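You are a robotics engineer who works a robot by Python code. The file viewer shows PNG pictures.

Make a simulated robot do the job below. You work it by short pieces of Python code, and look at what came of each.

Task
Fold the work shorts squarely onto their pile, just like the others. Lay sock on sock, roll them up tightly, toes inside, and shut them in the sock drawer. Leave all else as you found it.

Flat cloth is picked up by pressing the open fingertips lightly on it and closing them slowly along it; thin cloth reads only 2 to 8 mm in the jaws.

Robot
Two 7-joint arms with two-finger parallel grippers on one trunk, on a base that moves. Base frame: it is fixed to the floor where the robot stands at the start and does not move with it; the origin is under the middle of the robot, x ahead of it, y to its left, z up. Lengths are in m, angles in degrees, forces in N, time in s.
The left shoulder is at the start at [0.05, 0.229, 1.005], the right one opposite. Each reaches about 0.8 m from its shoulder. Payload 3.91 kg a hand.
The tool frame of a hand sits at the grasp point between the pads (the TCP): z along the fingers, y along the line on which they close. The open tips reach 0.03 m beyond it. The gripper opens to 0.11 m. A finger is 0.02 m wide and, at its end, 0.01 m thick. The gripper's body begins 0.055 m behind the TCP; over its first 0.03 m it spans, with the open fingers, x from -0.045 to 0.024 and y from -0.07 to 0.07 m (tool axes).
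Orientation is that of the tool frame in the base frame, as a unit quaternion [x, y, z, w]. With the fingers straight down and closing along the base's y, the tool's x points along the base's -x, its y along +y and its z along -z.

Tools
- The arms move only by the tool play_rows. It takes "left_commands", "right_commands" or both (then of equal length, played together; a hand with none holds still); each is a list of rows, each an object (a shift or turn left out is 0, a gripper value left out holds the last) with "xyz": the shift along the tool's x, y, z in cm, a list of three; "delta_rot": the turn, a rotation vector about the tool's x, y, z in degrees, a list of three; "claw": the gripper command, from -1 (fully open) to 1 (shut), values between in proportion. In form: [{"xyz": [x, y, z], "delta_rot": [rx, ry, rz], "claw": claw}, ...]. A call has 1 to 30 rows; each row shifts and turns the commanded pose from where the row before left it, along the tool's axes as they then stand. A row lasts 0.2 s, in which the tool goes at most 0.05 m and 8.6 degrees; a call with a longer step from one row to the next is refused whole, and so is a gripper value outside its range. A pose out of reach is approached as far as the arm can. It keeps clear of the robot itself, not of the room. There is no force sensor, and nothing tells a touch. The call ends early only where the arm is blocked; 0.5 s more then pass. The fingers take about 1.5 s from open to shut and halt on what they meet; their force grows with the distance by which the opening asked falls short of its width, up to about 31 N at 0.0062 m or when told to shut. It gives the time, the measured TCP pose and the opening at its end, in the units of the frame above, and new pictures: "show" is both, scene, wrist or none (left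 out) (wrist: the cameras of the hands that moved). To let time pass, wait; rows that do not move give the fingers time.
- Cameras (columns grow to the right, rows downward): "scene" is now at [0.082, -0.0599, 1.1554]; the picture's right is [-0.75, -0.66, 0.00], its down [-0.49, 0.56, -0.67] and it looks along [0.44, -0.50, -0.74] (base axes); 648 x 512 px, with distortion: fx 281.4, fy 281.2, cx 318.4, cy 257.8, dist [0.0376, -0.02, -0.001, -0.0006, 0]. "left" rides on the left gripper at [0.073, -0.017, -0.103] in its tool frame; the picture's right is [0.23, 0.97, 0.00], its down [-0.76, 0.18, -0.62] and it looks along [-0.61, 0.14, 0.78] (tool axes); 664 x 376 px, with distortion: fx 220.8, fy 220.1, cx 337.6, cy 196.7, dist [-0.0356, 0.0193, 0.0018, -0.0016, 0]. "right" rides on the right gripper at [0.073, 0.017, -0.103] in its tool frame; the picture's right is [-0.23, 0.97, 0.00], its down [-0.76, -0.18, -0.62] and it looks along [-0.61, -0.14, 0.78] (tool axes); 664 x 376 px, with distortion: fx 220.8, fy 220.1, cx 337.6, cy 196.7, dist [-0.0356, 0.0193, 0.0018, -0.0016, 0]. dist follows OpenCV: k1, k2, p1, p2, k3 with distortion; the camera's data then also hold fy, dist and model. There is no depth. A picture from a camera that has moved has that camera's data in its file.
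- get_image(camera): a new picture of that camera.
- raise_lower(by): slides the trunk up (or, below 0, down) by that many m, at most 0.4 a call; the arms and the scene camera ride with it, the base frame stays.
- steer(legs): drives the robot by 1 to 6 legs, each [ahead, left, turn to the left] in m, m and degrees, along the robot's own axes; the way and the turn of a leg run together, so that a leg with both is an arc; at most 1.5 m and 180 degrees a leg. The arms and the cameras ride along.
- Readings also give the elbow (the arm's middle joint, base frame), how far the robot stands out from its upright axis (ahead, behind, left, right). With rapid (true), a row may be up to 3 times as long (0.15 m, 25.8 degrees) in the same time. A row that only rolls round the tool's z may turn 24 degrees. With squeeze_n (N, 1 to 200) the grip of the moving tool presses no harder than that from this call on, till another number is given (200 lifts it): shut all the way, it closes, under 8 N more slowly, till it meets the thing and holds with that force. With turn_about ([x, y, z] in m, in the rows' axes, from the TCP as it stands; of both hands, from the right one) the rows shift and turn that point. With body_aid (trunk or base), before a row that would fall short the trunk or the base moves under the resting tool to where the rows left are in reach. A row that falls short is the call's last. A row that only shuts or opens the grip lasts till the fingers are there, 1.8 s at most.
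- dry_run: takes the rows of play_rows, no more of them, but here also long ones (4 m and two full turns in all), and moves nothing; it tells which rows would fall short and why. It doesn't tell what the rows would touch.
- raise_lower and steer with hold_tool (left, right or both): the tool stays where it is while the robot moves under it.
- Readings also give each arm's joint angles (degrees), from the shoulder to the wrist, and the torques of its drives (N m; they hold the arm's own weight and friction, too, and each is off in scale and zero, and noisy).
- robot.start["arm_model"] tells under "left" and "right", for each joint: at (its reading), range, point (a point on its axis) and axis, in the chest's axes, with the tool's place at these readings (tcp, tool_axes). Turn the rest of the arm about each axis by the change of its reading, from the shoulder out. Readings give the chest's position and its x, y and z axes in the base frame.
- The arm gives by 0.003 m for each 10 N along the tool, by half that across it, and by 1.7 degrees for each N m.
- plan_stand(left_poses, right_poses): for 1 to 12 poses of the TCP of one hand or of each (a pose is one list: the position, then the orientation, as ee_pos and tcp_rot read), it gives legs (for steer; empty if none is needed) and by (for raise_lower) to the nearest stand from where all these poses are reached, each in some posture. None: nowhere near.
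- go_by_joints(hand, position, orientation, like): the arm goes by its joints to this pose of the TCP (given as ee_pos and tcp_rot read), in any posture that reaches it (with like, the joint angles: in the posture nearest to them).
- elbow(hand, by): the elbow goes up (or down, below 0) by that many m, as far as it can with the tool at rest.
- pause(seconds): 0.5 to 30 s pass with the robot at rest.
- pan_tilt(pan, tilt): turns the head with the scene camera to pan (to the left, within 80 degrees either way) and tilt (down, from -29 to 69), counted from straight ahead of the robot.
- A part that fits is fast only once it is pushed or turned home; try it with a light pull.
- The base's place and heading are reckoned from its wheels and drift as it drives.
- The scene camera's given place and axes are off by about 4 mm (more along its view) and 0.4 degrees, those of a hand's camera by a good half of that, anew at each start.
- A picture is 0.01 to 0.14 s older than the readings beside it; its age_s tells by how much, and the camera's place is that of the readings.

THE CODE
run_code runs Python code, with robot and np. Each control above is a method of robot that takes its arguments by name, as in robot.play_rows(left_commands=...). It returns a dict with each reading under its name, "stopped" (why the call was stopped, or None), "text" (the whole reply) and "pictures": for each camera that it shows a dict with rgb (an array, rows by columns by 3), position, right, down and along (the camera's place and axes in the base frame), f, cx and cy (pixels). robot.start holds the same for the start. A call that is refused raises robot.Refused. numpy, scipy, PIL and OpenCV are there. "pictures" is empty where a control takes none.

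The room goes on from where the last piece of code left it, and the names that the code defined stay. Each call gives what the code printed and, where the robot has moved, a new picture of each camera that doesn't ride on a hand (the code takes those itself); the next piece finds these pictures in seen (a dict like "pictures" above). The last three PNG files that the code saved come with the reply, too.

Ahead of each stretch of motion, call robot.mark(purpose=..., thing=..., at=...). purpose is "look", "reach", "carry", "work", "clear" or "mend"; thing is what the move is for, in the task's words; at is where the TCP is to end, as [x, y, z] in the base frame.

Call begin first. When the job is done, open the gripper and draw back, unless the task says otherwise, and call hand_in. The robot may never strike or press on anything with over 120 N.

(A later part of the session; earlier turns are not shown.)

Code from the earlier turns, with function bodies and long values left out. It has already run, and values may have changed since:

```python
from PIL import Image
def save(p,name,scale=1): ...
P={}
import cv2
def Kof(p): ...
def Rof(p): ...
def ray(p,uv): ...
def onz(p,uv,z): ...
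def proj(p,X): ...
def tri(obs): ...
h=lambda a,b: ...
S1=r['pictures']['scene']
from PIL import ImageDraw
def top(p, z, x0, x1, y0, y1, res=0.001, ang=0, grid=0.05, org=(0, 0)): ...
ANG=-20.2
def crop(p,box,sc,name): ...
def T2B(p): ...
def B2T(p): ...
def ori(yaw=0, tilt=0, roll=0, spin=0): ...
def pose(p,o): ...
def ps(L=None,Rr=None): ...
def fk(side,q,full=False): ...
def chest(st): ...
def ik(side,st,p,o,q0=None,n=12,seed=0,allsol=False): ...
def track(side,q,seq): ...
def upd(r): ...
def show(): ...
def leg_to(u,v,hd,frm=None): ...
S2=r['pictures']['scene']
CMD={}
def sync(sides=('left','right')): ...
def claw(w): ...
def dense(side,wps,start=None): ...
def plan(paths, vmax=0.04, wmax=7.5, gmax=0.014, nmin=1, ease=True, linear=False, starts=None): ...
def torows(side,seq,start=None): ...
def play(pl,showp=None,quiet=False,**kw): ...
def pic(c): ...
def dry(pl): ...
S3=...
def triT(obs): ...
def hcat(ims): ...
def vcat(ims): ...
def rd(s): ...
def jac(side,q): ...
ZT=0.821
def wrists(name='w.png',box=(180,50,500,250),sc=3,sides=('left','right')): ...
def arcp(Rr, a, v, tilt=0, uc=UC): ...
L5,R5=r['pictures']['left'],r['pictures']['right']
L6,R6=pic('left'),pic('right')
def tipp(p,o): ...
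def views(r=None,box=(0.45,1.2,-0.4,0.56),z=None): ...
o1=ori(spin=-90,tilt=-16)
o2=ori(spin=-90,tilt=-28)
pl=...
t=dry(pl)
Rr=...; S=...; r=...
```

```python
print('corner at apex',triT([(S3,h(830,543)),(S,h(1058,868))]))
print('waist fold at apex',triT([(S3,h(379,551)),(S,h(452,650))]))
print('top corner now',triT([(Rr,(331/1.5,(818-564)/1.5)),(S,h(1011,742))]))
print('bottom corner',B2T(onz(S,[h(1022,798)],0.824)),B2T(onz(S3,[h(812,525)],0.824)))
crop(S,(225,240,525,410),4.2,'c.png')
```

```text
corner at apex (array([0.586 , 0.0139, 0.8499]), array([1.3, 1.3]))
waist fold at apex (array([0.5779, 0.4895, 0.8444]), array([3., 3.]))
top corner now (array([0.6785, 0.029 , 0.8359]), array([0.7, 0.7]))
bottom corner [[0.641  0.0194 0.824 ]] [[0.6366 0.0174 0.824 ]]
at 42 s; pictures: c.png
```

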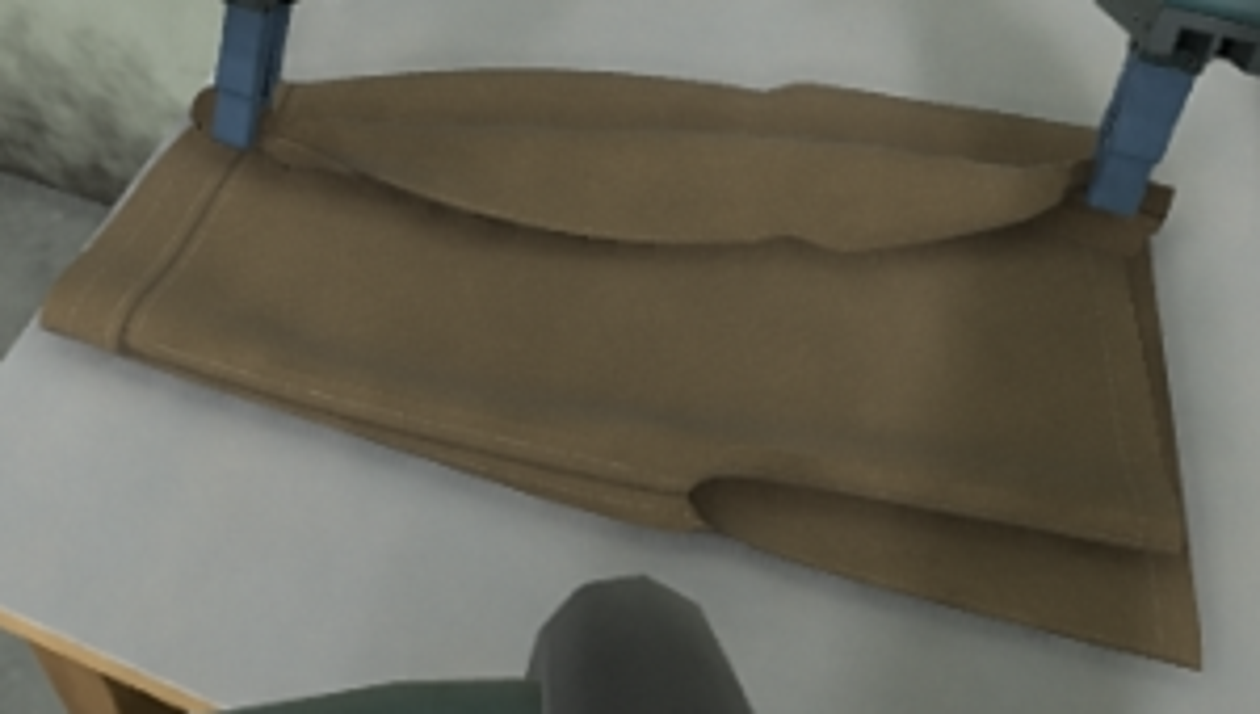

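```python
robot.mark(purpose="mend",thing="work shorts",at=list(T2B([0.865,0.057,0.875])))
o0=ori(spin=-90,tilt=-5)
pl=plan({'left':[tipp([0.70,0.466,0.915],o1),tipp([0.625,0.464,0.968],o0),tipp([0.64,0.464,0.955],o0)],
         'right':[tipp([0.79,0.055,0.985],o1),tipp([0.645,0.048,1.075],o0),tipp([0.682,0.05,1.04],o0)]},vmax=0.03)
t=dry(pl);print(t)
if 'every row' in t:
    r=play(pl); S,L,Rr=views()
```

```text
every row is in reach
clock 45.5 stopped None stand [0.2797 0.2019] 11.8 chest z 1.1354
left [0.6427 0.4646 0.985 ] z [-0.08  0.   -1.  ] y [ 1.   -0.   -0.08] w 0.0043 q [96.1, 47.1, -90.3, 110.9, 99.3, -95.4, -37.6] el [0.46 0.69 1.16]
right [0.6845 0.0502 1.0697] z [-0.09  0.   -1.  ] y [ 1.    0.   -0.09] w 0.0032 q [109.8, 57.5, -89.3, 116.6, -67.4, 102.0, -16.7] el [ 0.6  -0.22  1.2 ]
left off mm [0.1 0.6 0.1] deg 0.2 tq [14.79, -1.57, 6.81, 0.64, -0.27, 0.08, -0.29]
right off mm [-0.2  0.2 -0.2] deg 0.3 tq [10.9, -0.4, 5.82, -1.27, -0.04, 0.0, 0.22]
at 46 s; pictures: scene, s.png, w.png, t.png
```

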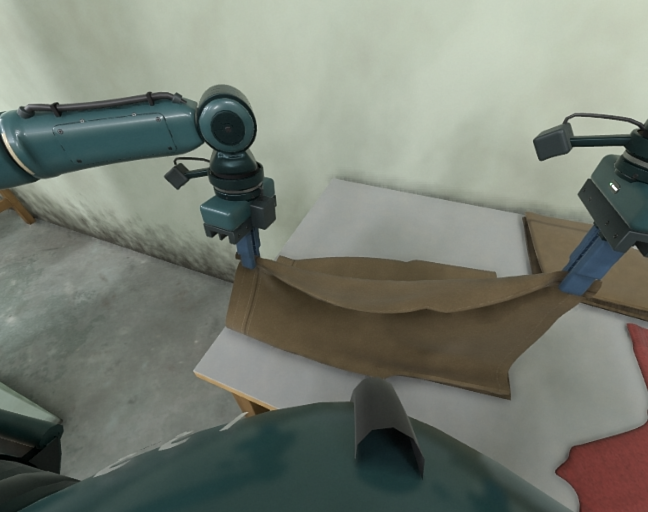

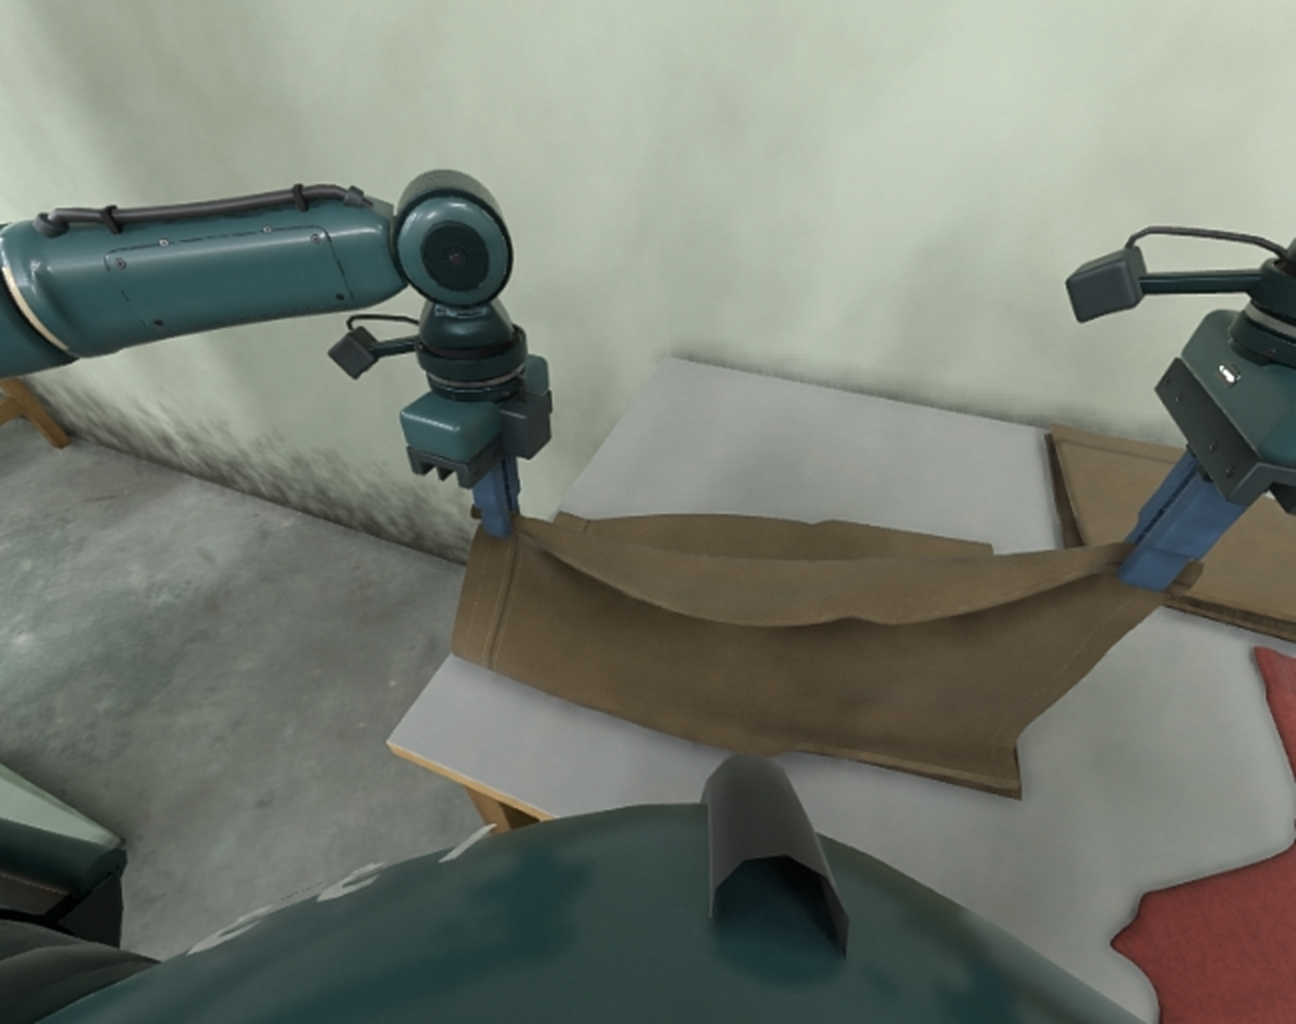

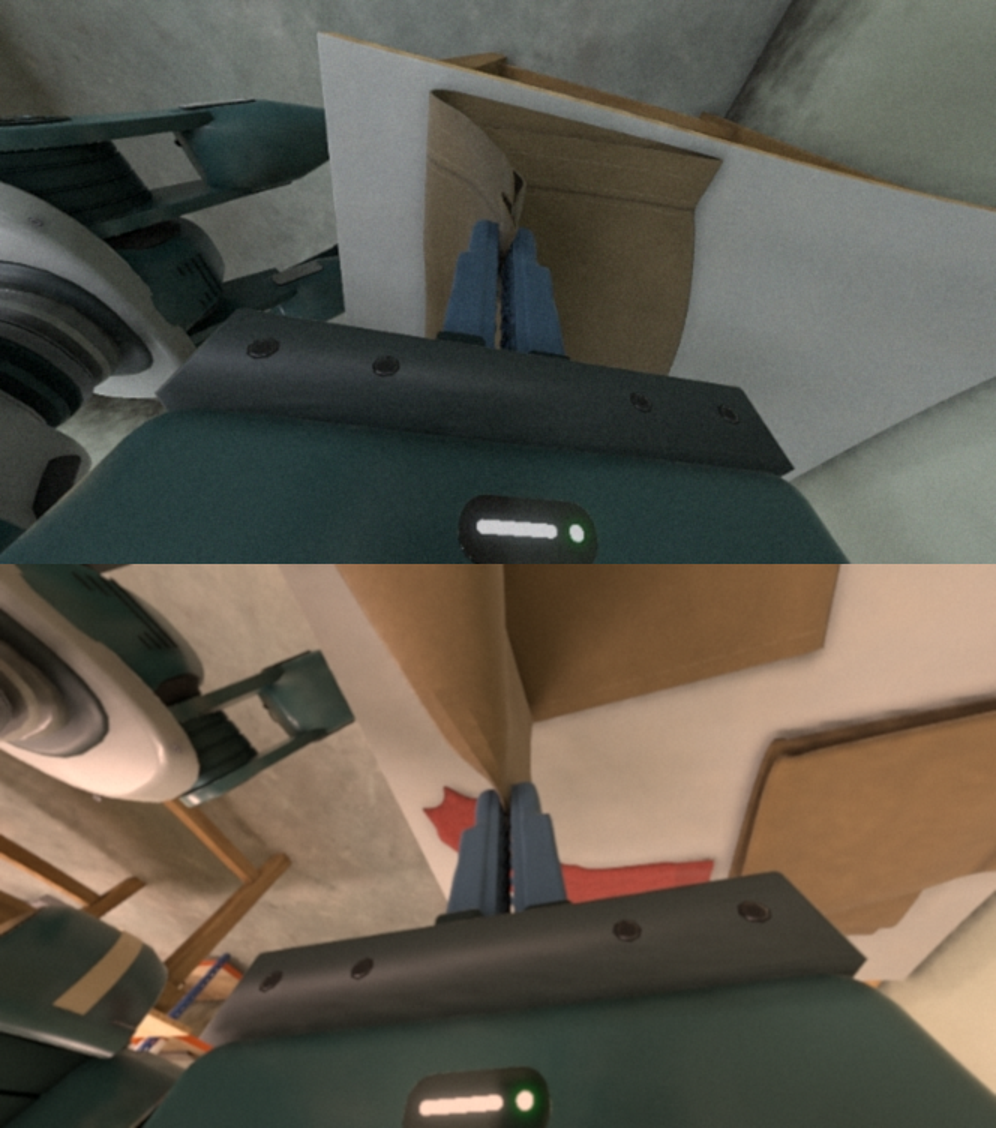

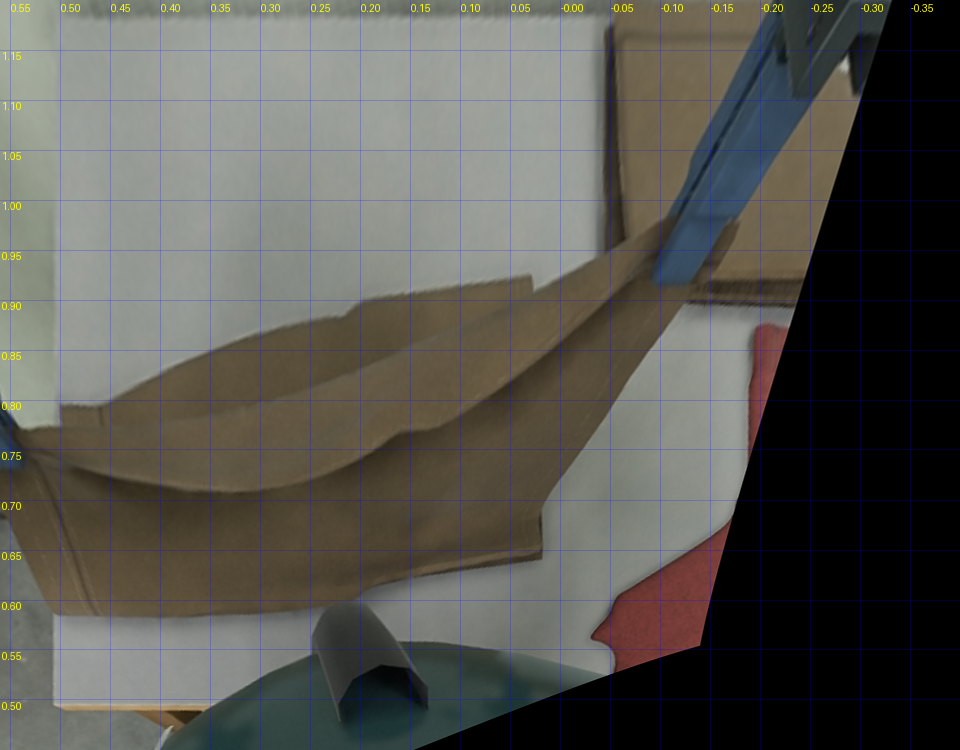

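```python
robot.mark(purpose="work",thing="work shorts",at=list(T2B([0.87,0.056,0.875])))
o3=ori(spin=-90,tilt=-30)
pl=plan({'left':[tipp([0.682,0.465,0.928],o1),tipp([0.718,0.466,0.89],o2),tipp([0.740,0.466,0.846],o3)],
         'right':[tipp([0.755,0.053,0.98],o1),tipp([0.822,0.055,0.912],o2),tipp([0.856,0.056,0.85],o3)]},vmax=0.025)
t=dry(pl);print(t)
if 'every row' in t:
    r=play(pl); S,L,Rr=views()
```

```text
every row is in reach
clock 48.8 stopped None stand [0.2797 0.2019] 11.8 chest z 1.1354
left [0.7549 0.4657 0.8721] z [-0.5  -0.   -0.87] y [ 0.87 -0.   -0.5 ] w 0.0043 q [83.1, 14.5, -97.6, 47.0, 102.2, -106.3, -68.4] el [0.57 0.55 1.1 ]
right [0.8712 0.0559 0.8763] z [-0.5   0.   -0.87] y [ 0.87 -0.   -0.5 ] w 0.0032 q [83.3, 18.4, -99.7, 28.0, -71.7, 106.6, -68.4] el [ 0.68 -0.03  1.1 ]
left off mm [-0.1 -0.3  0.1] deg 0.3 tq [21.26, -1.08, 4.39, 1.05, -0.08, -0.23, -0.24]
right off mm [ 0.2 -0.1  0.3] deg 0.3 tq [17.37, 1.71, 2.14, -0.27, 0.13, 0.46, 0.22]
at 49 s; pictures: scene, s.png, w.png, t.png
```

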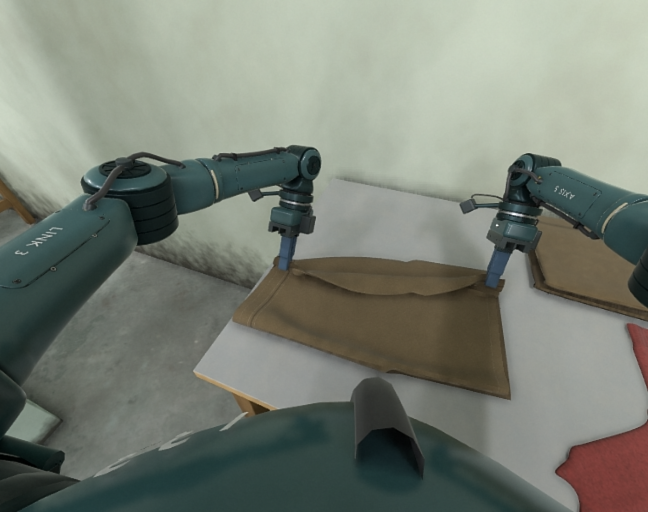

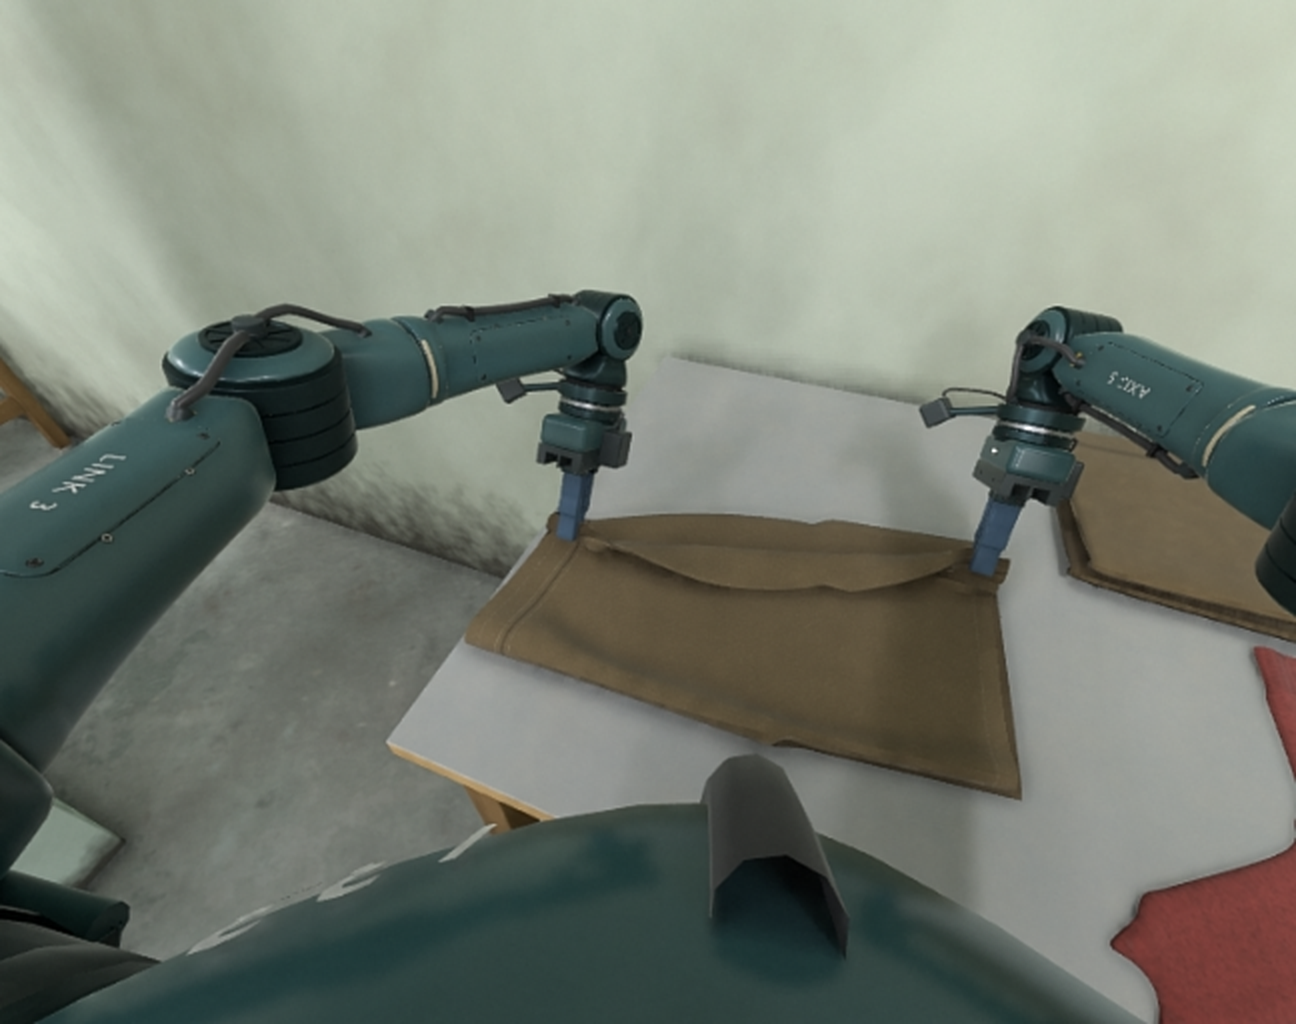

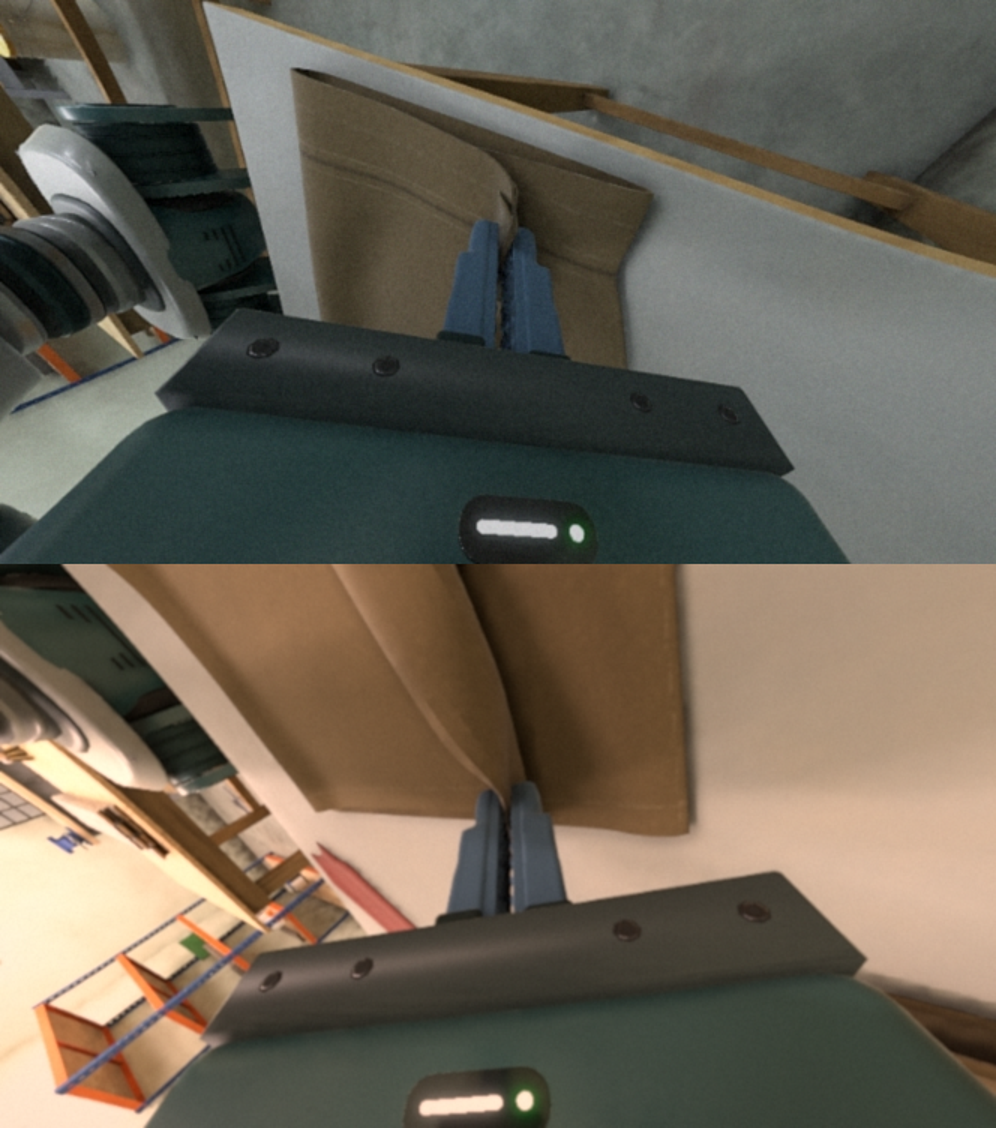

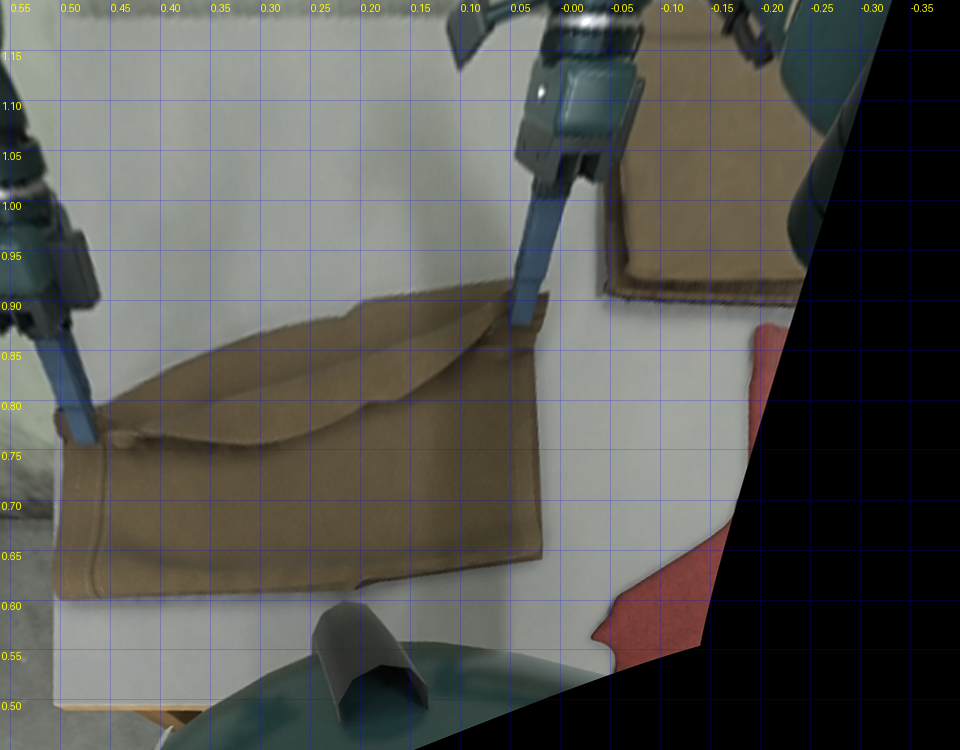

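```python
robot.mark(purpose="clear",thing="work shorts",at=list(T2B([0.945,0.056,0.885])))
oA=ori(spin=-90,tilt=-20);oB=ori(spin=-90,tilt=-3)
pl=plan({'left':[(*tipp([0.752,0.466,0.848],ori(spin=-90,tilt=-24)),0.028),(*tipp([0.785,0.466,0.843],ori(spin=-90,tilt=-12)),0.028),(*tipp([0.825,0.466,0.845],oB),0.028)],
         'right':[(*tipp([0.868,0.056,0.85],ori(spin=-90,tilt=-24)),0.028),(*tipp([0.905,0.056,0.843],ori(spin=-90,tilt=-12)),0.028),(*tipp([0.95,0.056,0.845],oB),0.028)]},vmax=0.015,gmax=0.007)
t=dry(pl);print(t)
if 'every row' in t:
    r=play(pl); S,L,Rr=views()
```

```text
every row is in reach
clock 51.6 stopped None stand [0.2797 0.2019] 11.8 chest z 1.135
left [0.8263 0.4662 0.8754] z [-0.05  0.   -1.  ] y [ 1.   -0.   -0.05] w 0.0281 q [85.7, 18.7, -96.4, 55.3, 92.4, -84.1, -65.1] el [0.56 0.57 1.11]
right [0.9516 0.0566 0.8747] z [-0.05 -0.   -1.  ] y [ 1.   -0.   -0.05] w 0.0284 q [86.1, 21.2, -100.0, 33.9, -81.3, 83.4, -66.1] el [ 0.68 -0.05  1.11]
left off mm [-0.2  0.2  0.4] deg 0.1 tq [21.69, -1.6, 4.66, 0.45, -0.23, 0.01, -0.33]
right off mm [ 0.   0.6 -0.3] deg 0.1 tq [17.21, 0.74, 3.27, -0.83, 0.07, -0.04, 0.14]
at 52 s; pictures: scene, s.png, w.png, t.png
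```

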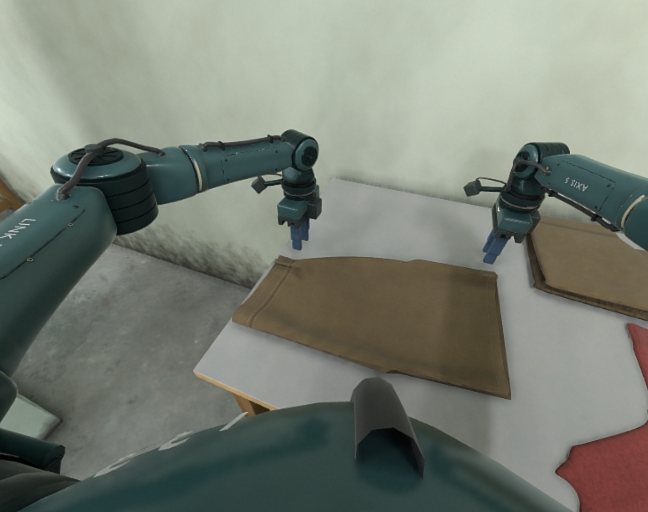

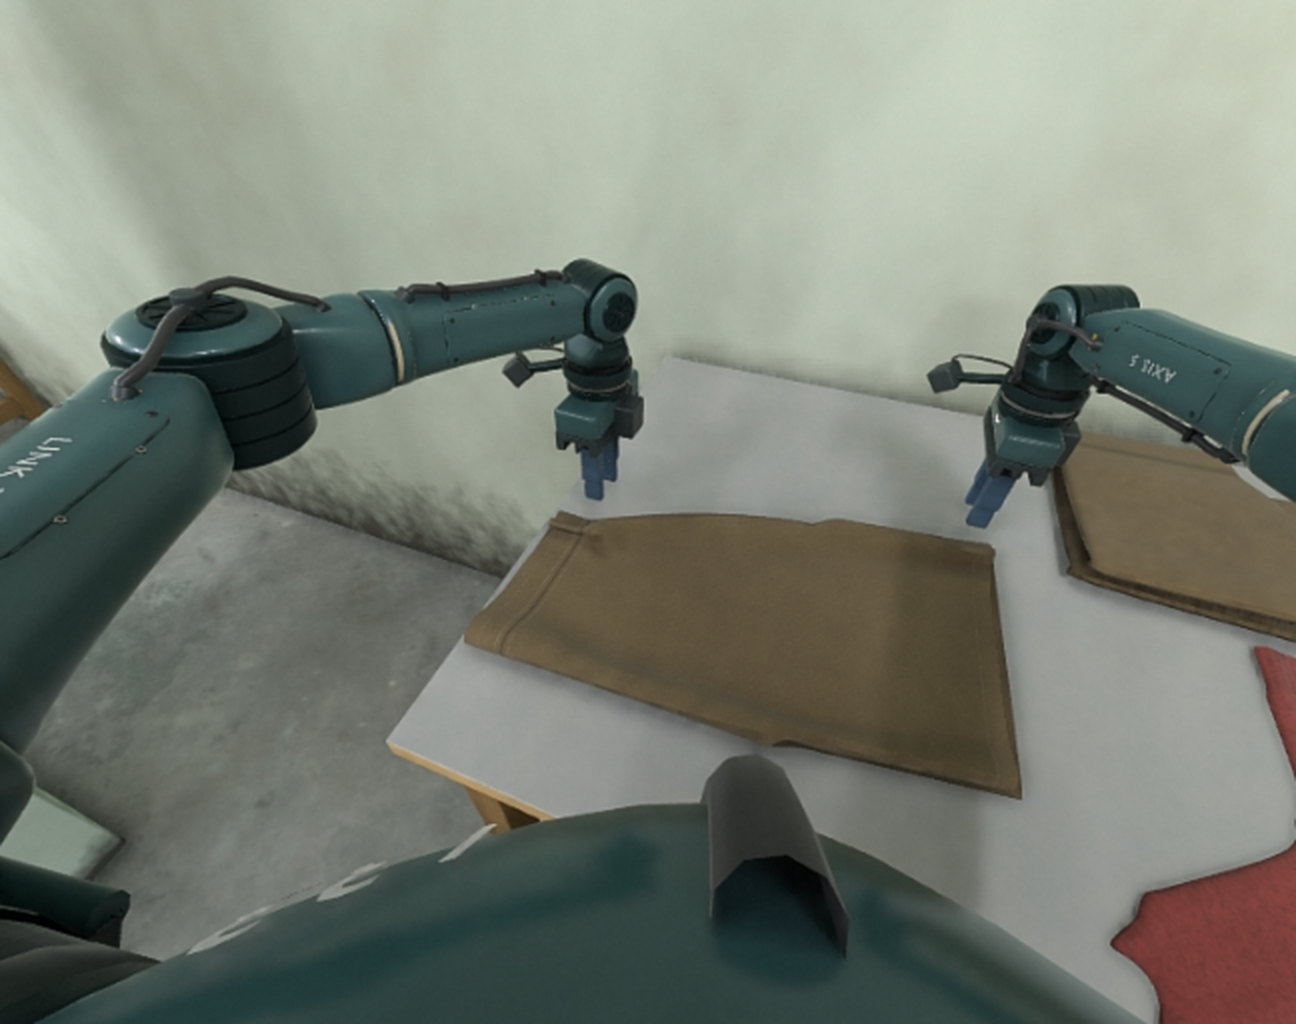

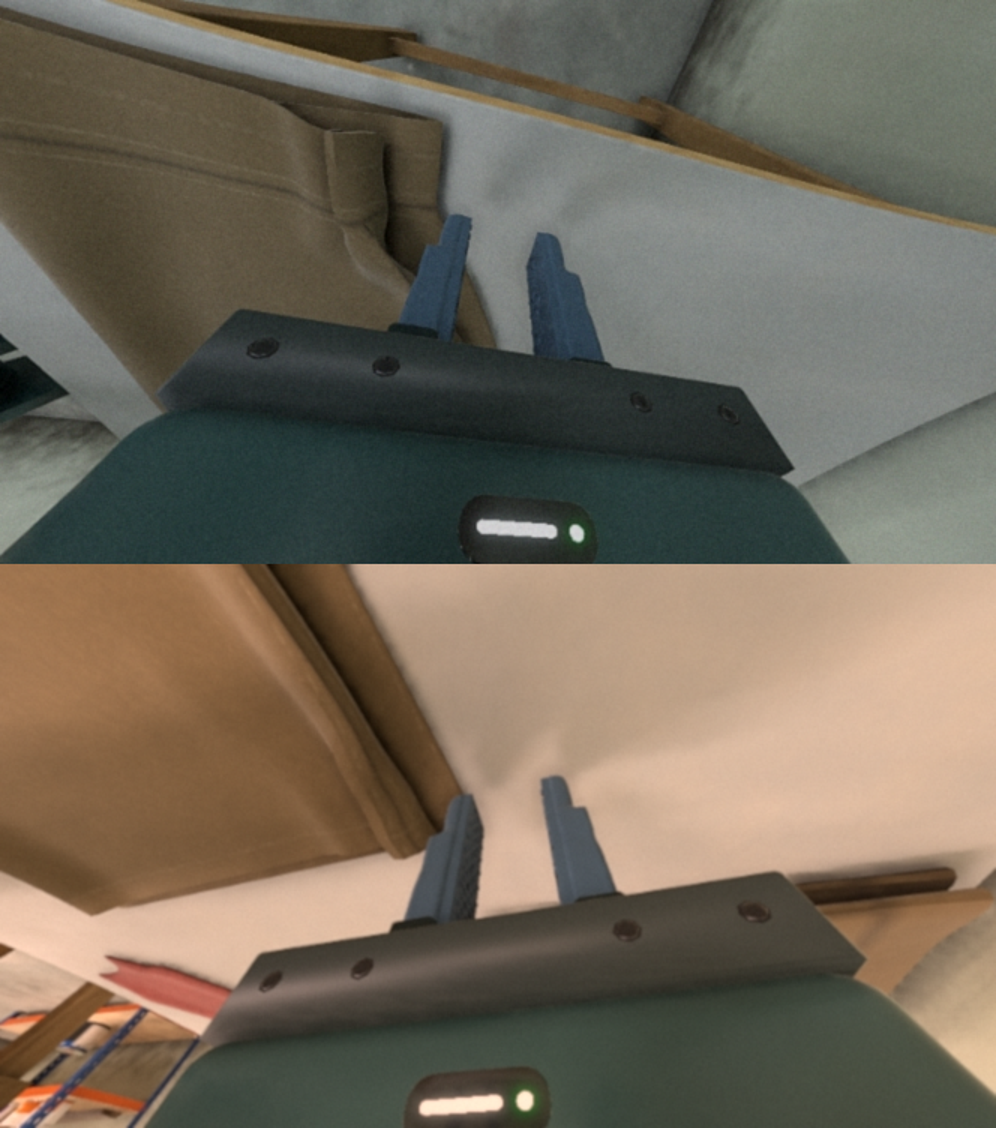

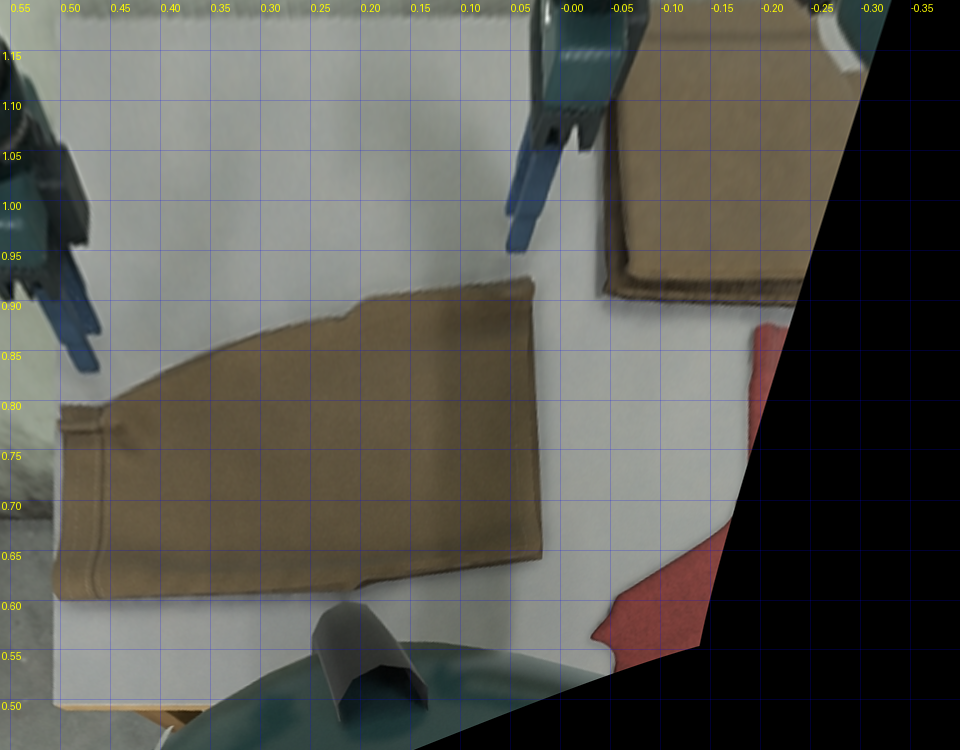

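```python
def cropim(p,box,sc,grid=10):
    im=Image.fromarray(p['rgb']).crop(box).resize((int((box[2]-box[0])*sc),int((box[3]-box[1])*sc)),Image.BICUBIC)
    if grid:
        d=ImageDraw.Draw(im,'RGBA')
        for x in range(int(np.ceil(box[0]/grid))*grid,box[2],grid):
            X=(x+.5-box[0])*sc; d.line([(X,0),(X,6)],fill=(255,255,0,255)); d.text((X+1,6),str(x),fill=(0,0,160,255))
        for y in range(int(np.ceil(box[1]/grid))*grid,box[3],grid):
            Y=(y+.5-box[1])*sc; d.line([(0,Y),(6,Y)],fill=(255,255,0,255)); d.text((8,Y-4),str(y),fill=(0,0,160,255))
    return im
# picture of the pile from the first stand, the second stand, and the right hand at the apex
vcat([cropim(S1,(370,145,500,205),8),cropim(R6,(470,40,664,240),4.5)]).save('c.png')
ims=[top(p,0.858,0.85,1.25,-0.42,0.0,res=0.0008,ang=ANG,grid=0.02) for p in (S1,P['scene'],R6,S)]
vcat([hcat(ims[:2]),hcat(ims[2:])]).save('t.png')
ims=[top(p,0.845,0.85,1.25,-0.42,0.0,res=0.0008,ang=ANG,grid=0.02) for p in (S1,S2,R6,S)]
vcat([hcat(ims[:2]),hcat(ims[2:])]).save('t2.png')
```

```text
at 52 s; pictures: c.png, t.png, t2.png
```

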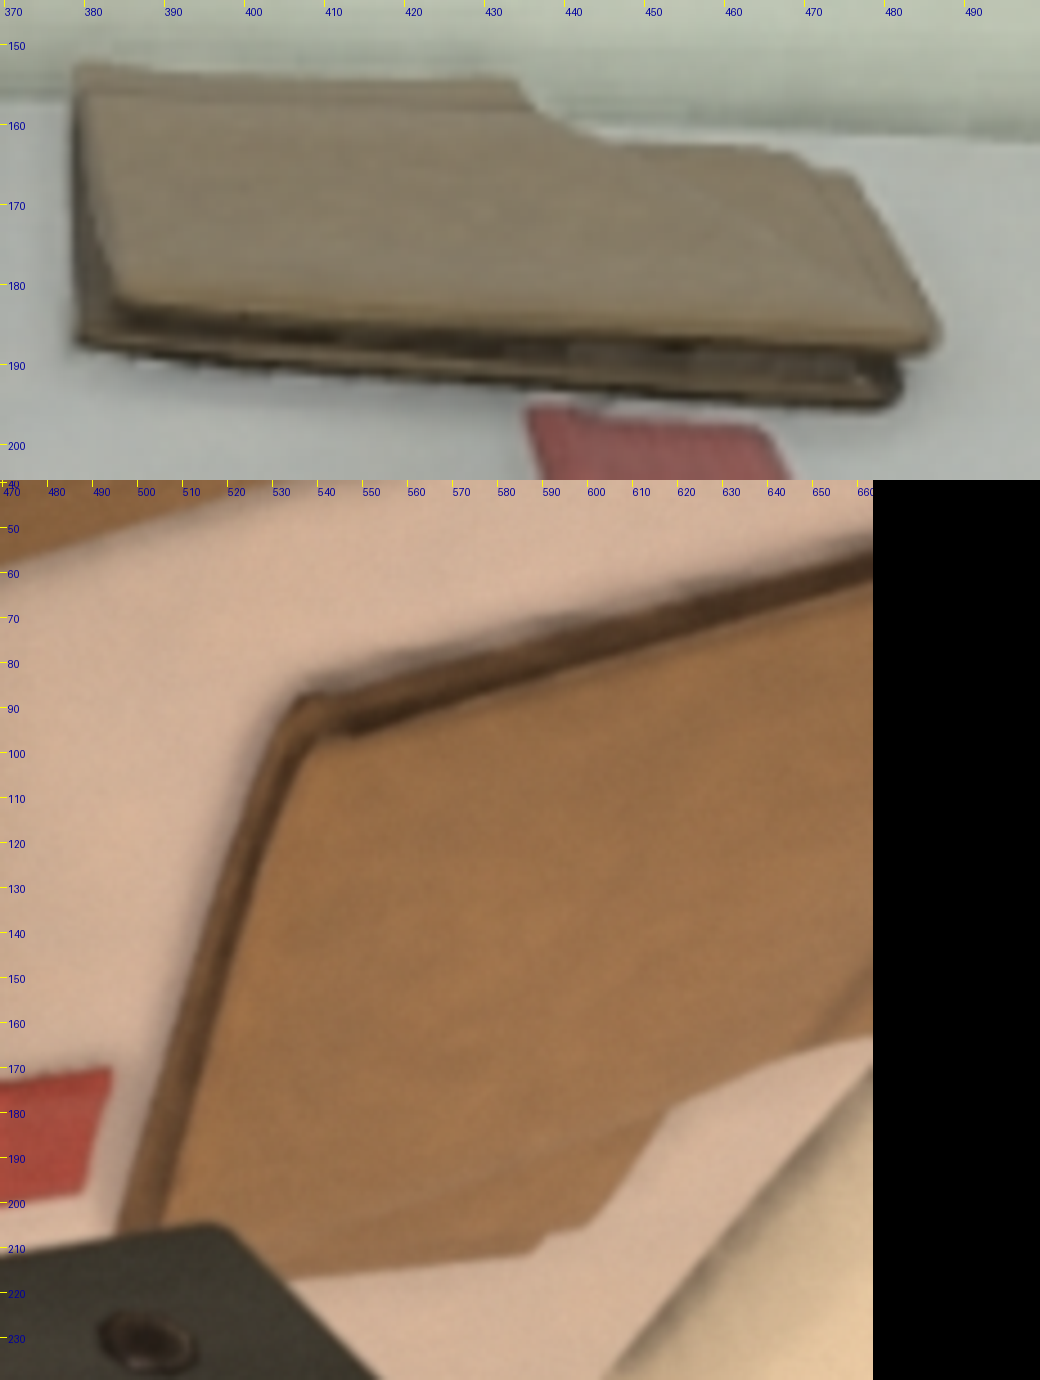

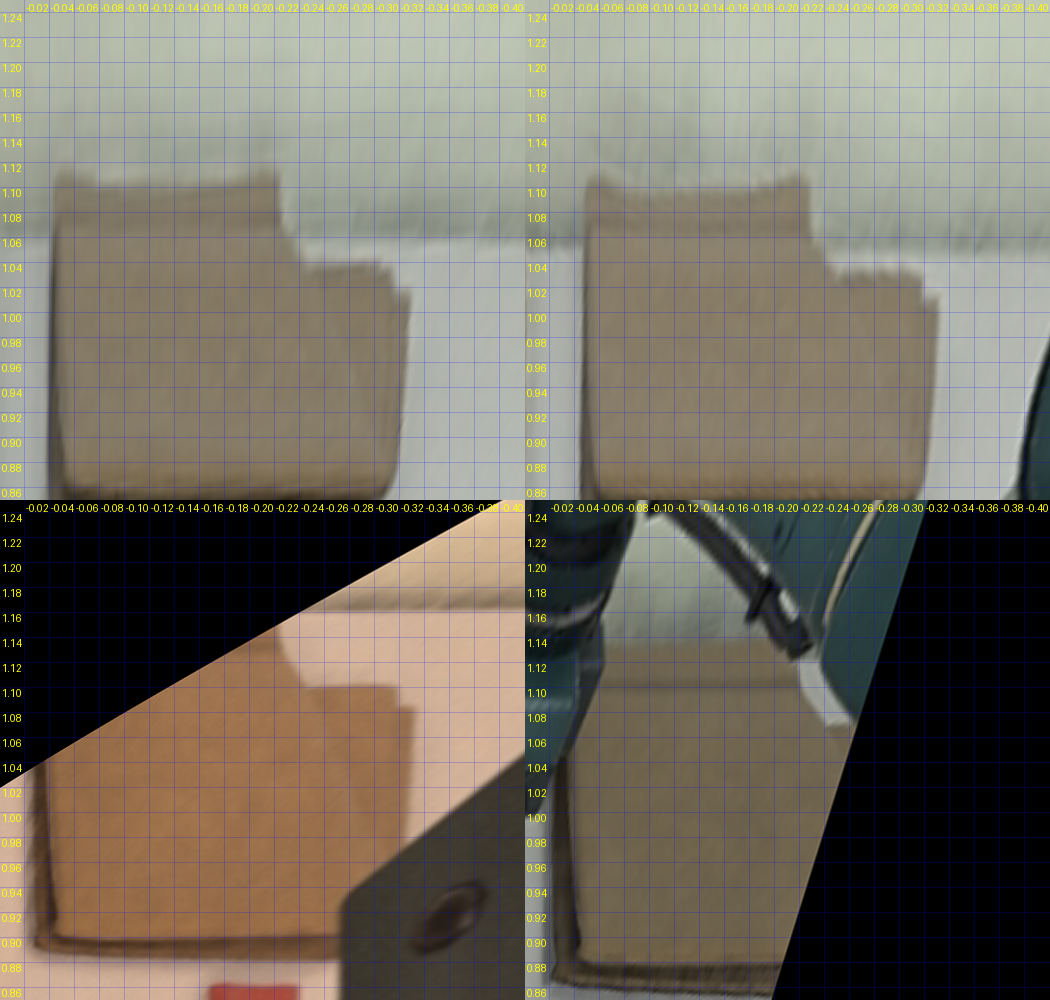

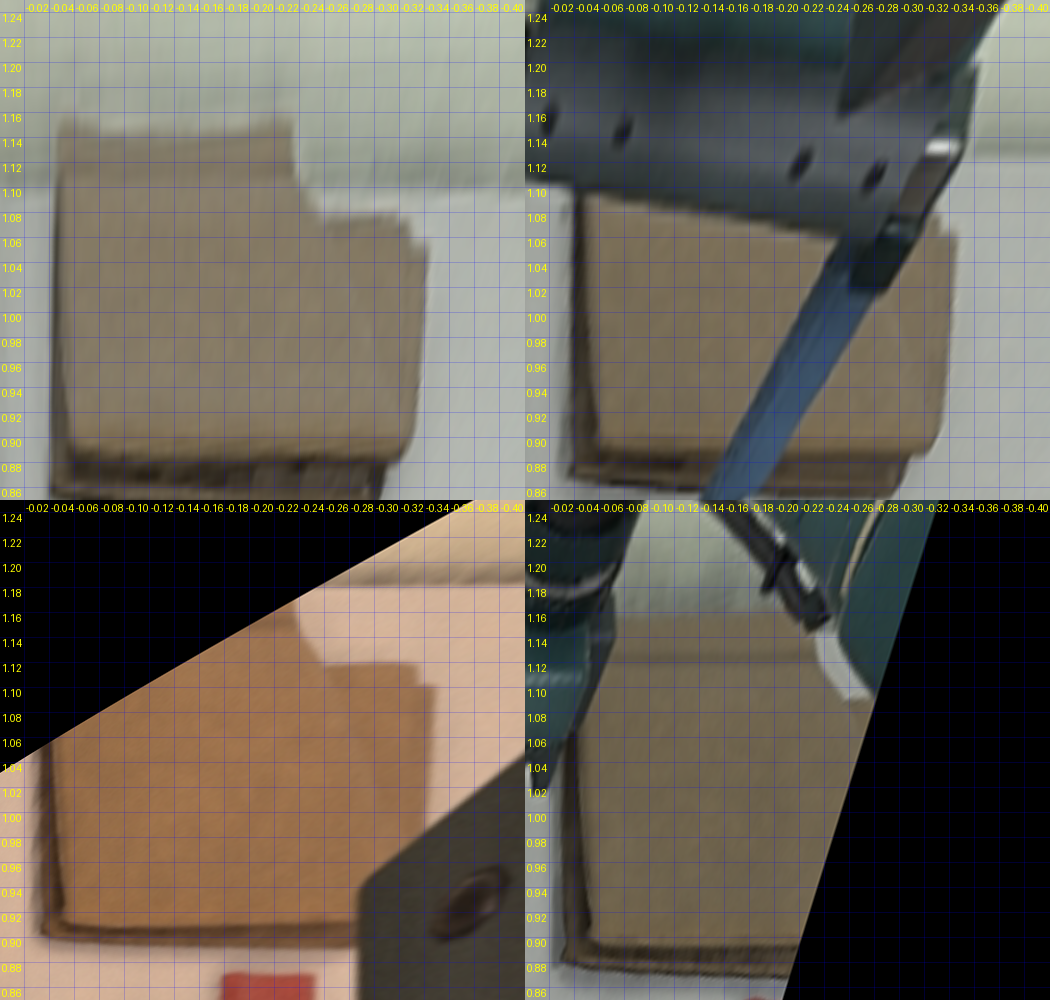

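```python
def enh(im,lo=2,hi=98):
    a=np.asarray(im).astype(float); l,hh=np.percentile(a,[lo,hi]); return Image.fromarray(np.clip((a-l)/(hh-l)*255,0,255).astype('u1'))
def avg(c,n=6):
    ps_=[pic(c) for _ in range(n)]; p=dict(ps_[0]); p['rgb']=np.mean([q['rgb'] for q in ps_],axis=0).round().astype('u1'); return p
Ra=avg('right'); Sa=avg('scene')
cropim(Ra,(500,170,664,320),7).save('c.png')
def lum(p,box,sc,lo,hi):
    g=cv2.GaussianBlur(p['rgb'].astype('f4').mean(2),(0,0),0.7); q=dict(p); q['rgb']=np.repeat(np.clip((g-lo)/(hi-lo)*255,0,255).astype('u1')[...,None],3,2); return cropim(q,box,sc)
print(R6['rgb'][140,570].mean(),R5['rgb'][140,570].mean(),S1['rgb'][170,420].mean())
m=R6['rgb'][140,570].mean()
hcat([lum(R6,(490,50,664,230),3.8,m-22,m+18),lum(R5,(480,50,664,230),3.8,m-22,m+18)]).save('c2.png')
m=S1['rgb'][170,420].mean(); m2=P['scene']['rgb'][108,220].mean()
vcat([lum(S1,(370,145,500,205),8,m-20,m+15),lum(P['scene'],(150,80,290,145),7.5,m2-20,m2+15)]).save('c3.png')
```

```text
112.33333333333333 114.0 119.0
at 52 s; pictures: c.png, c2.png, c3.png
```

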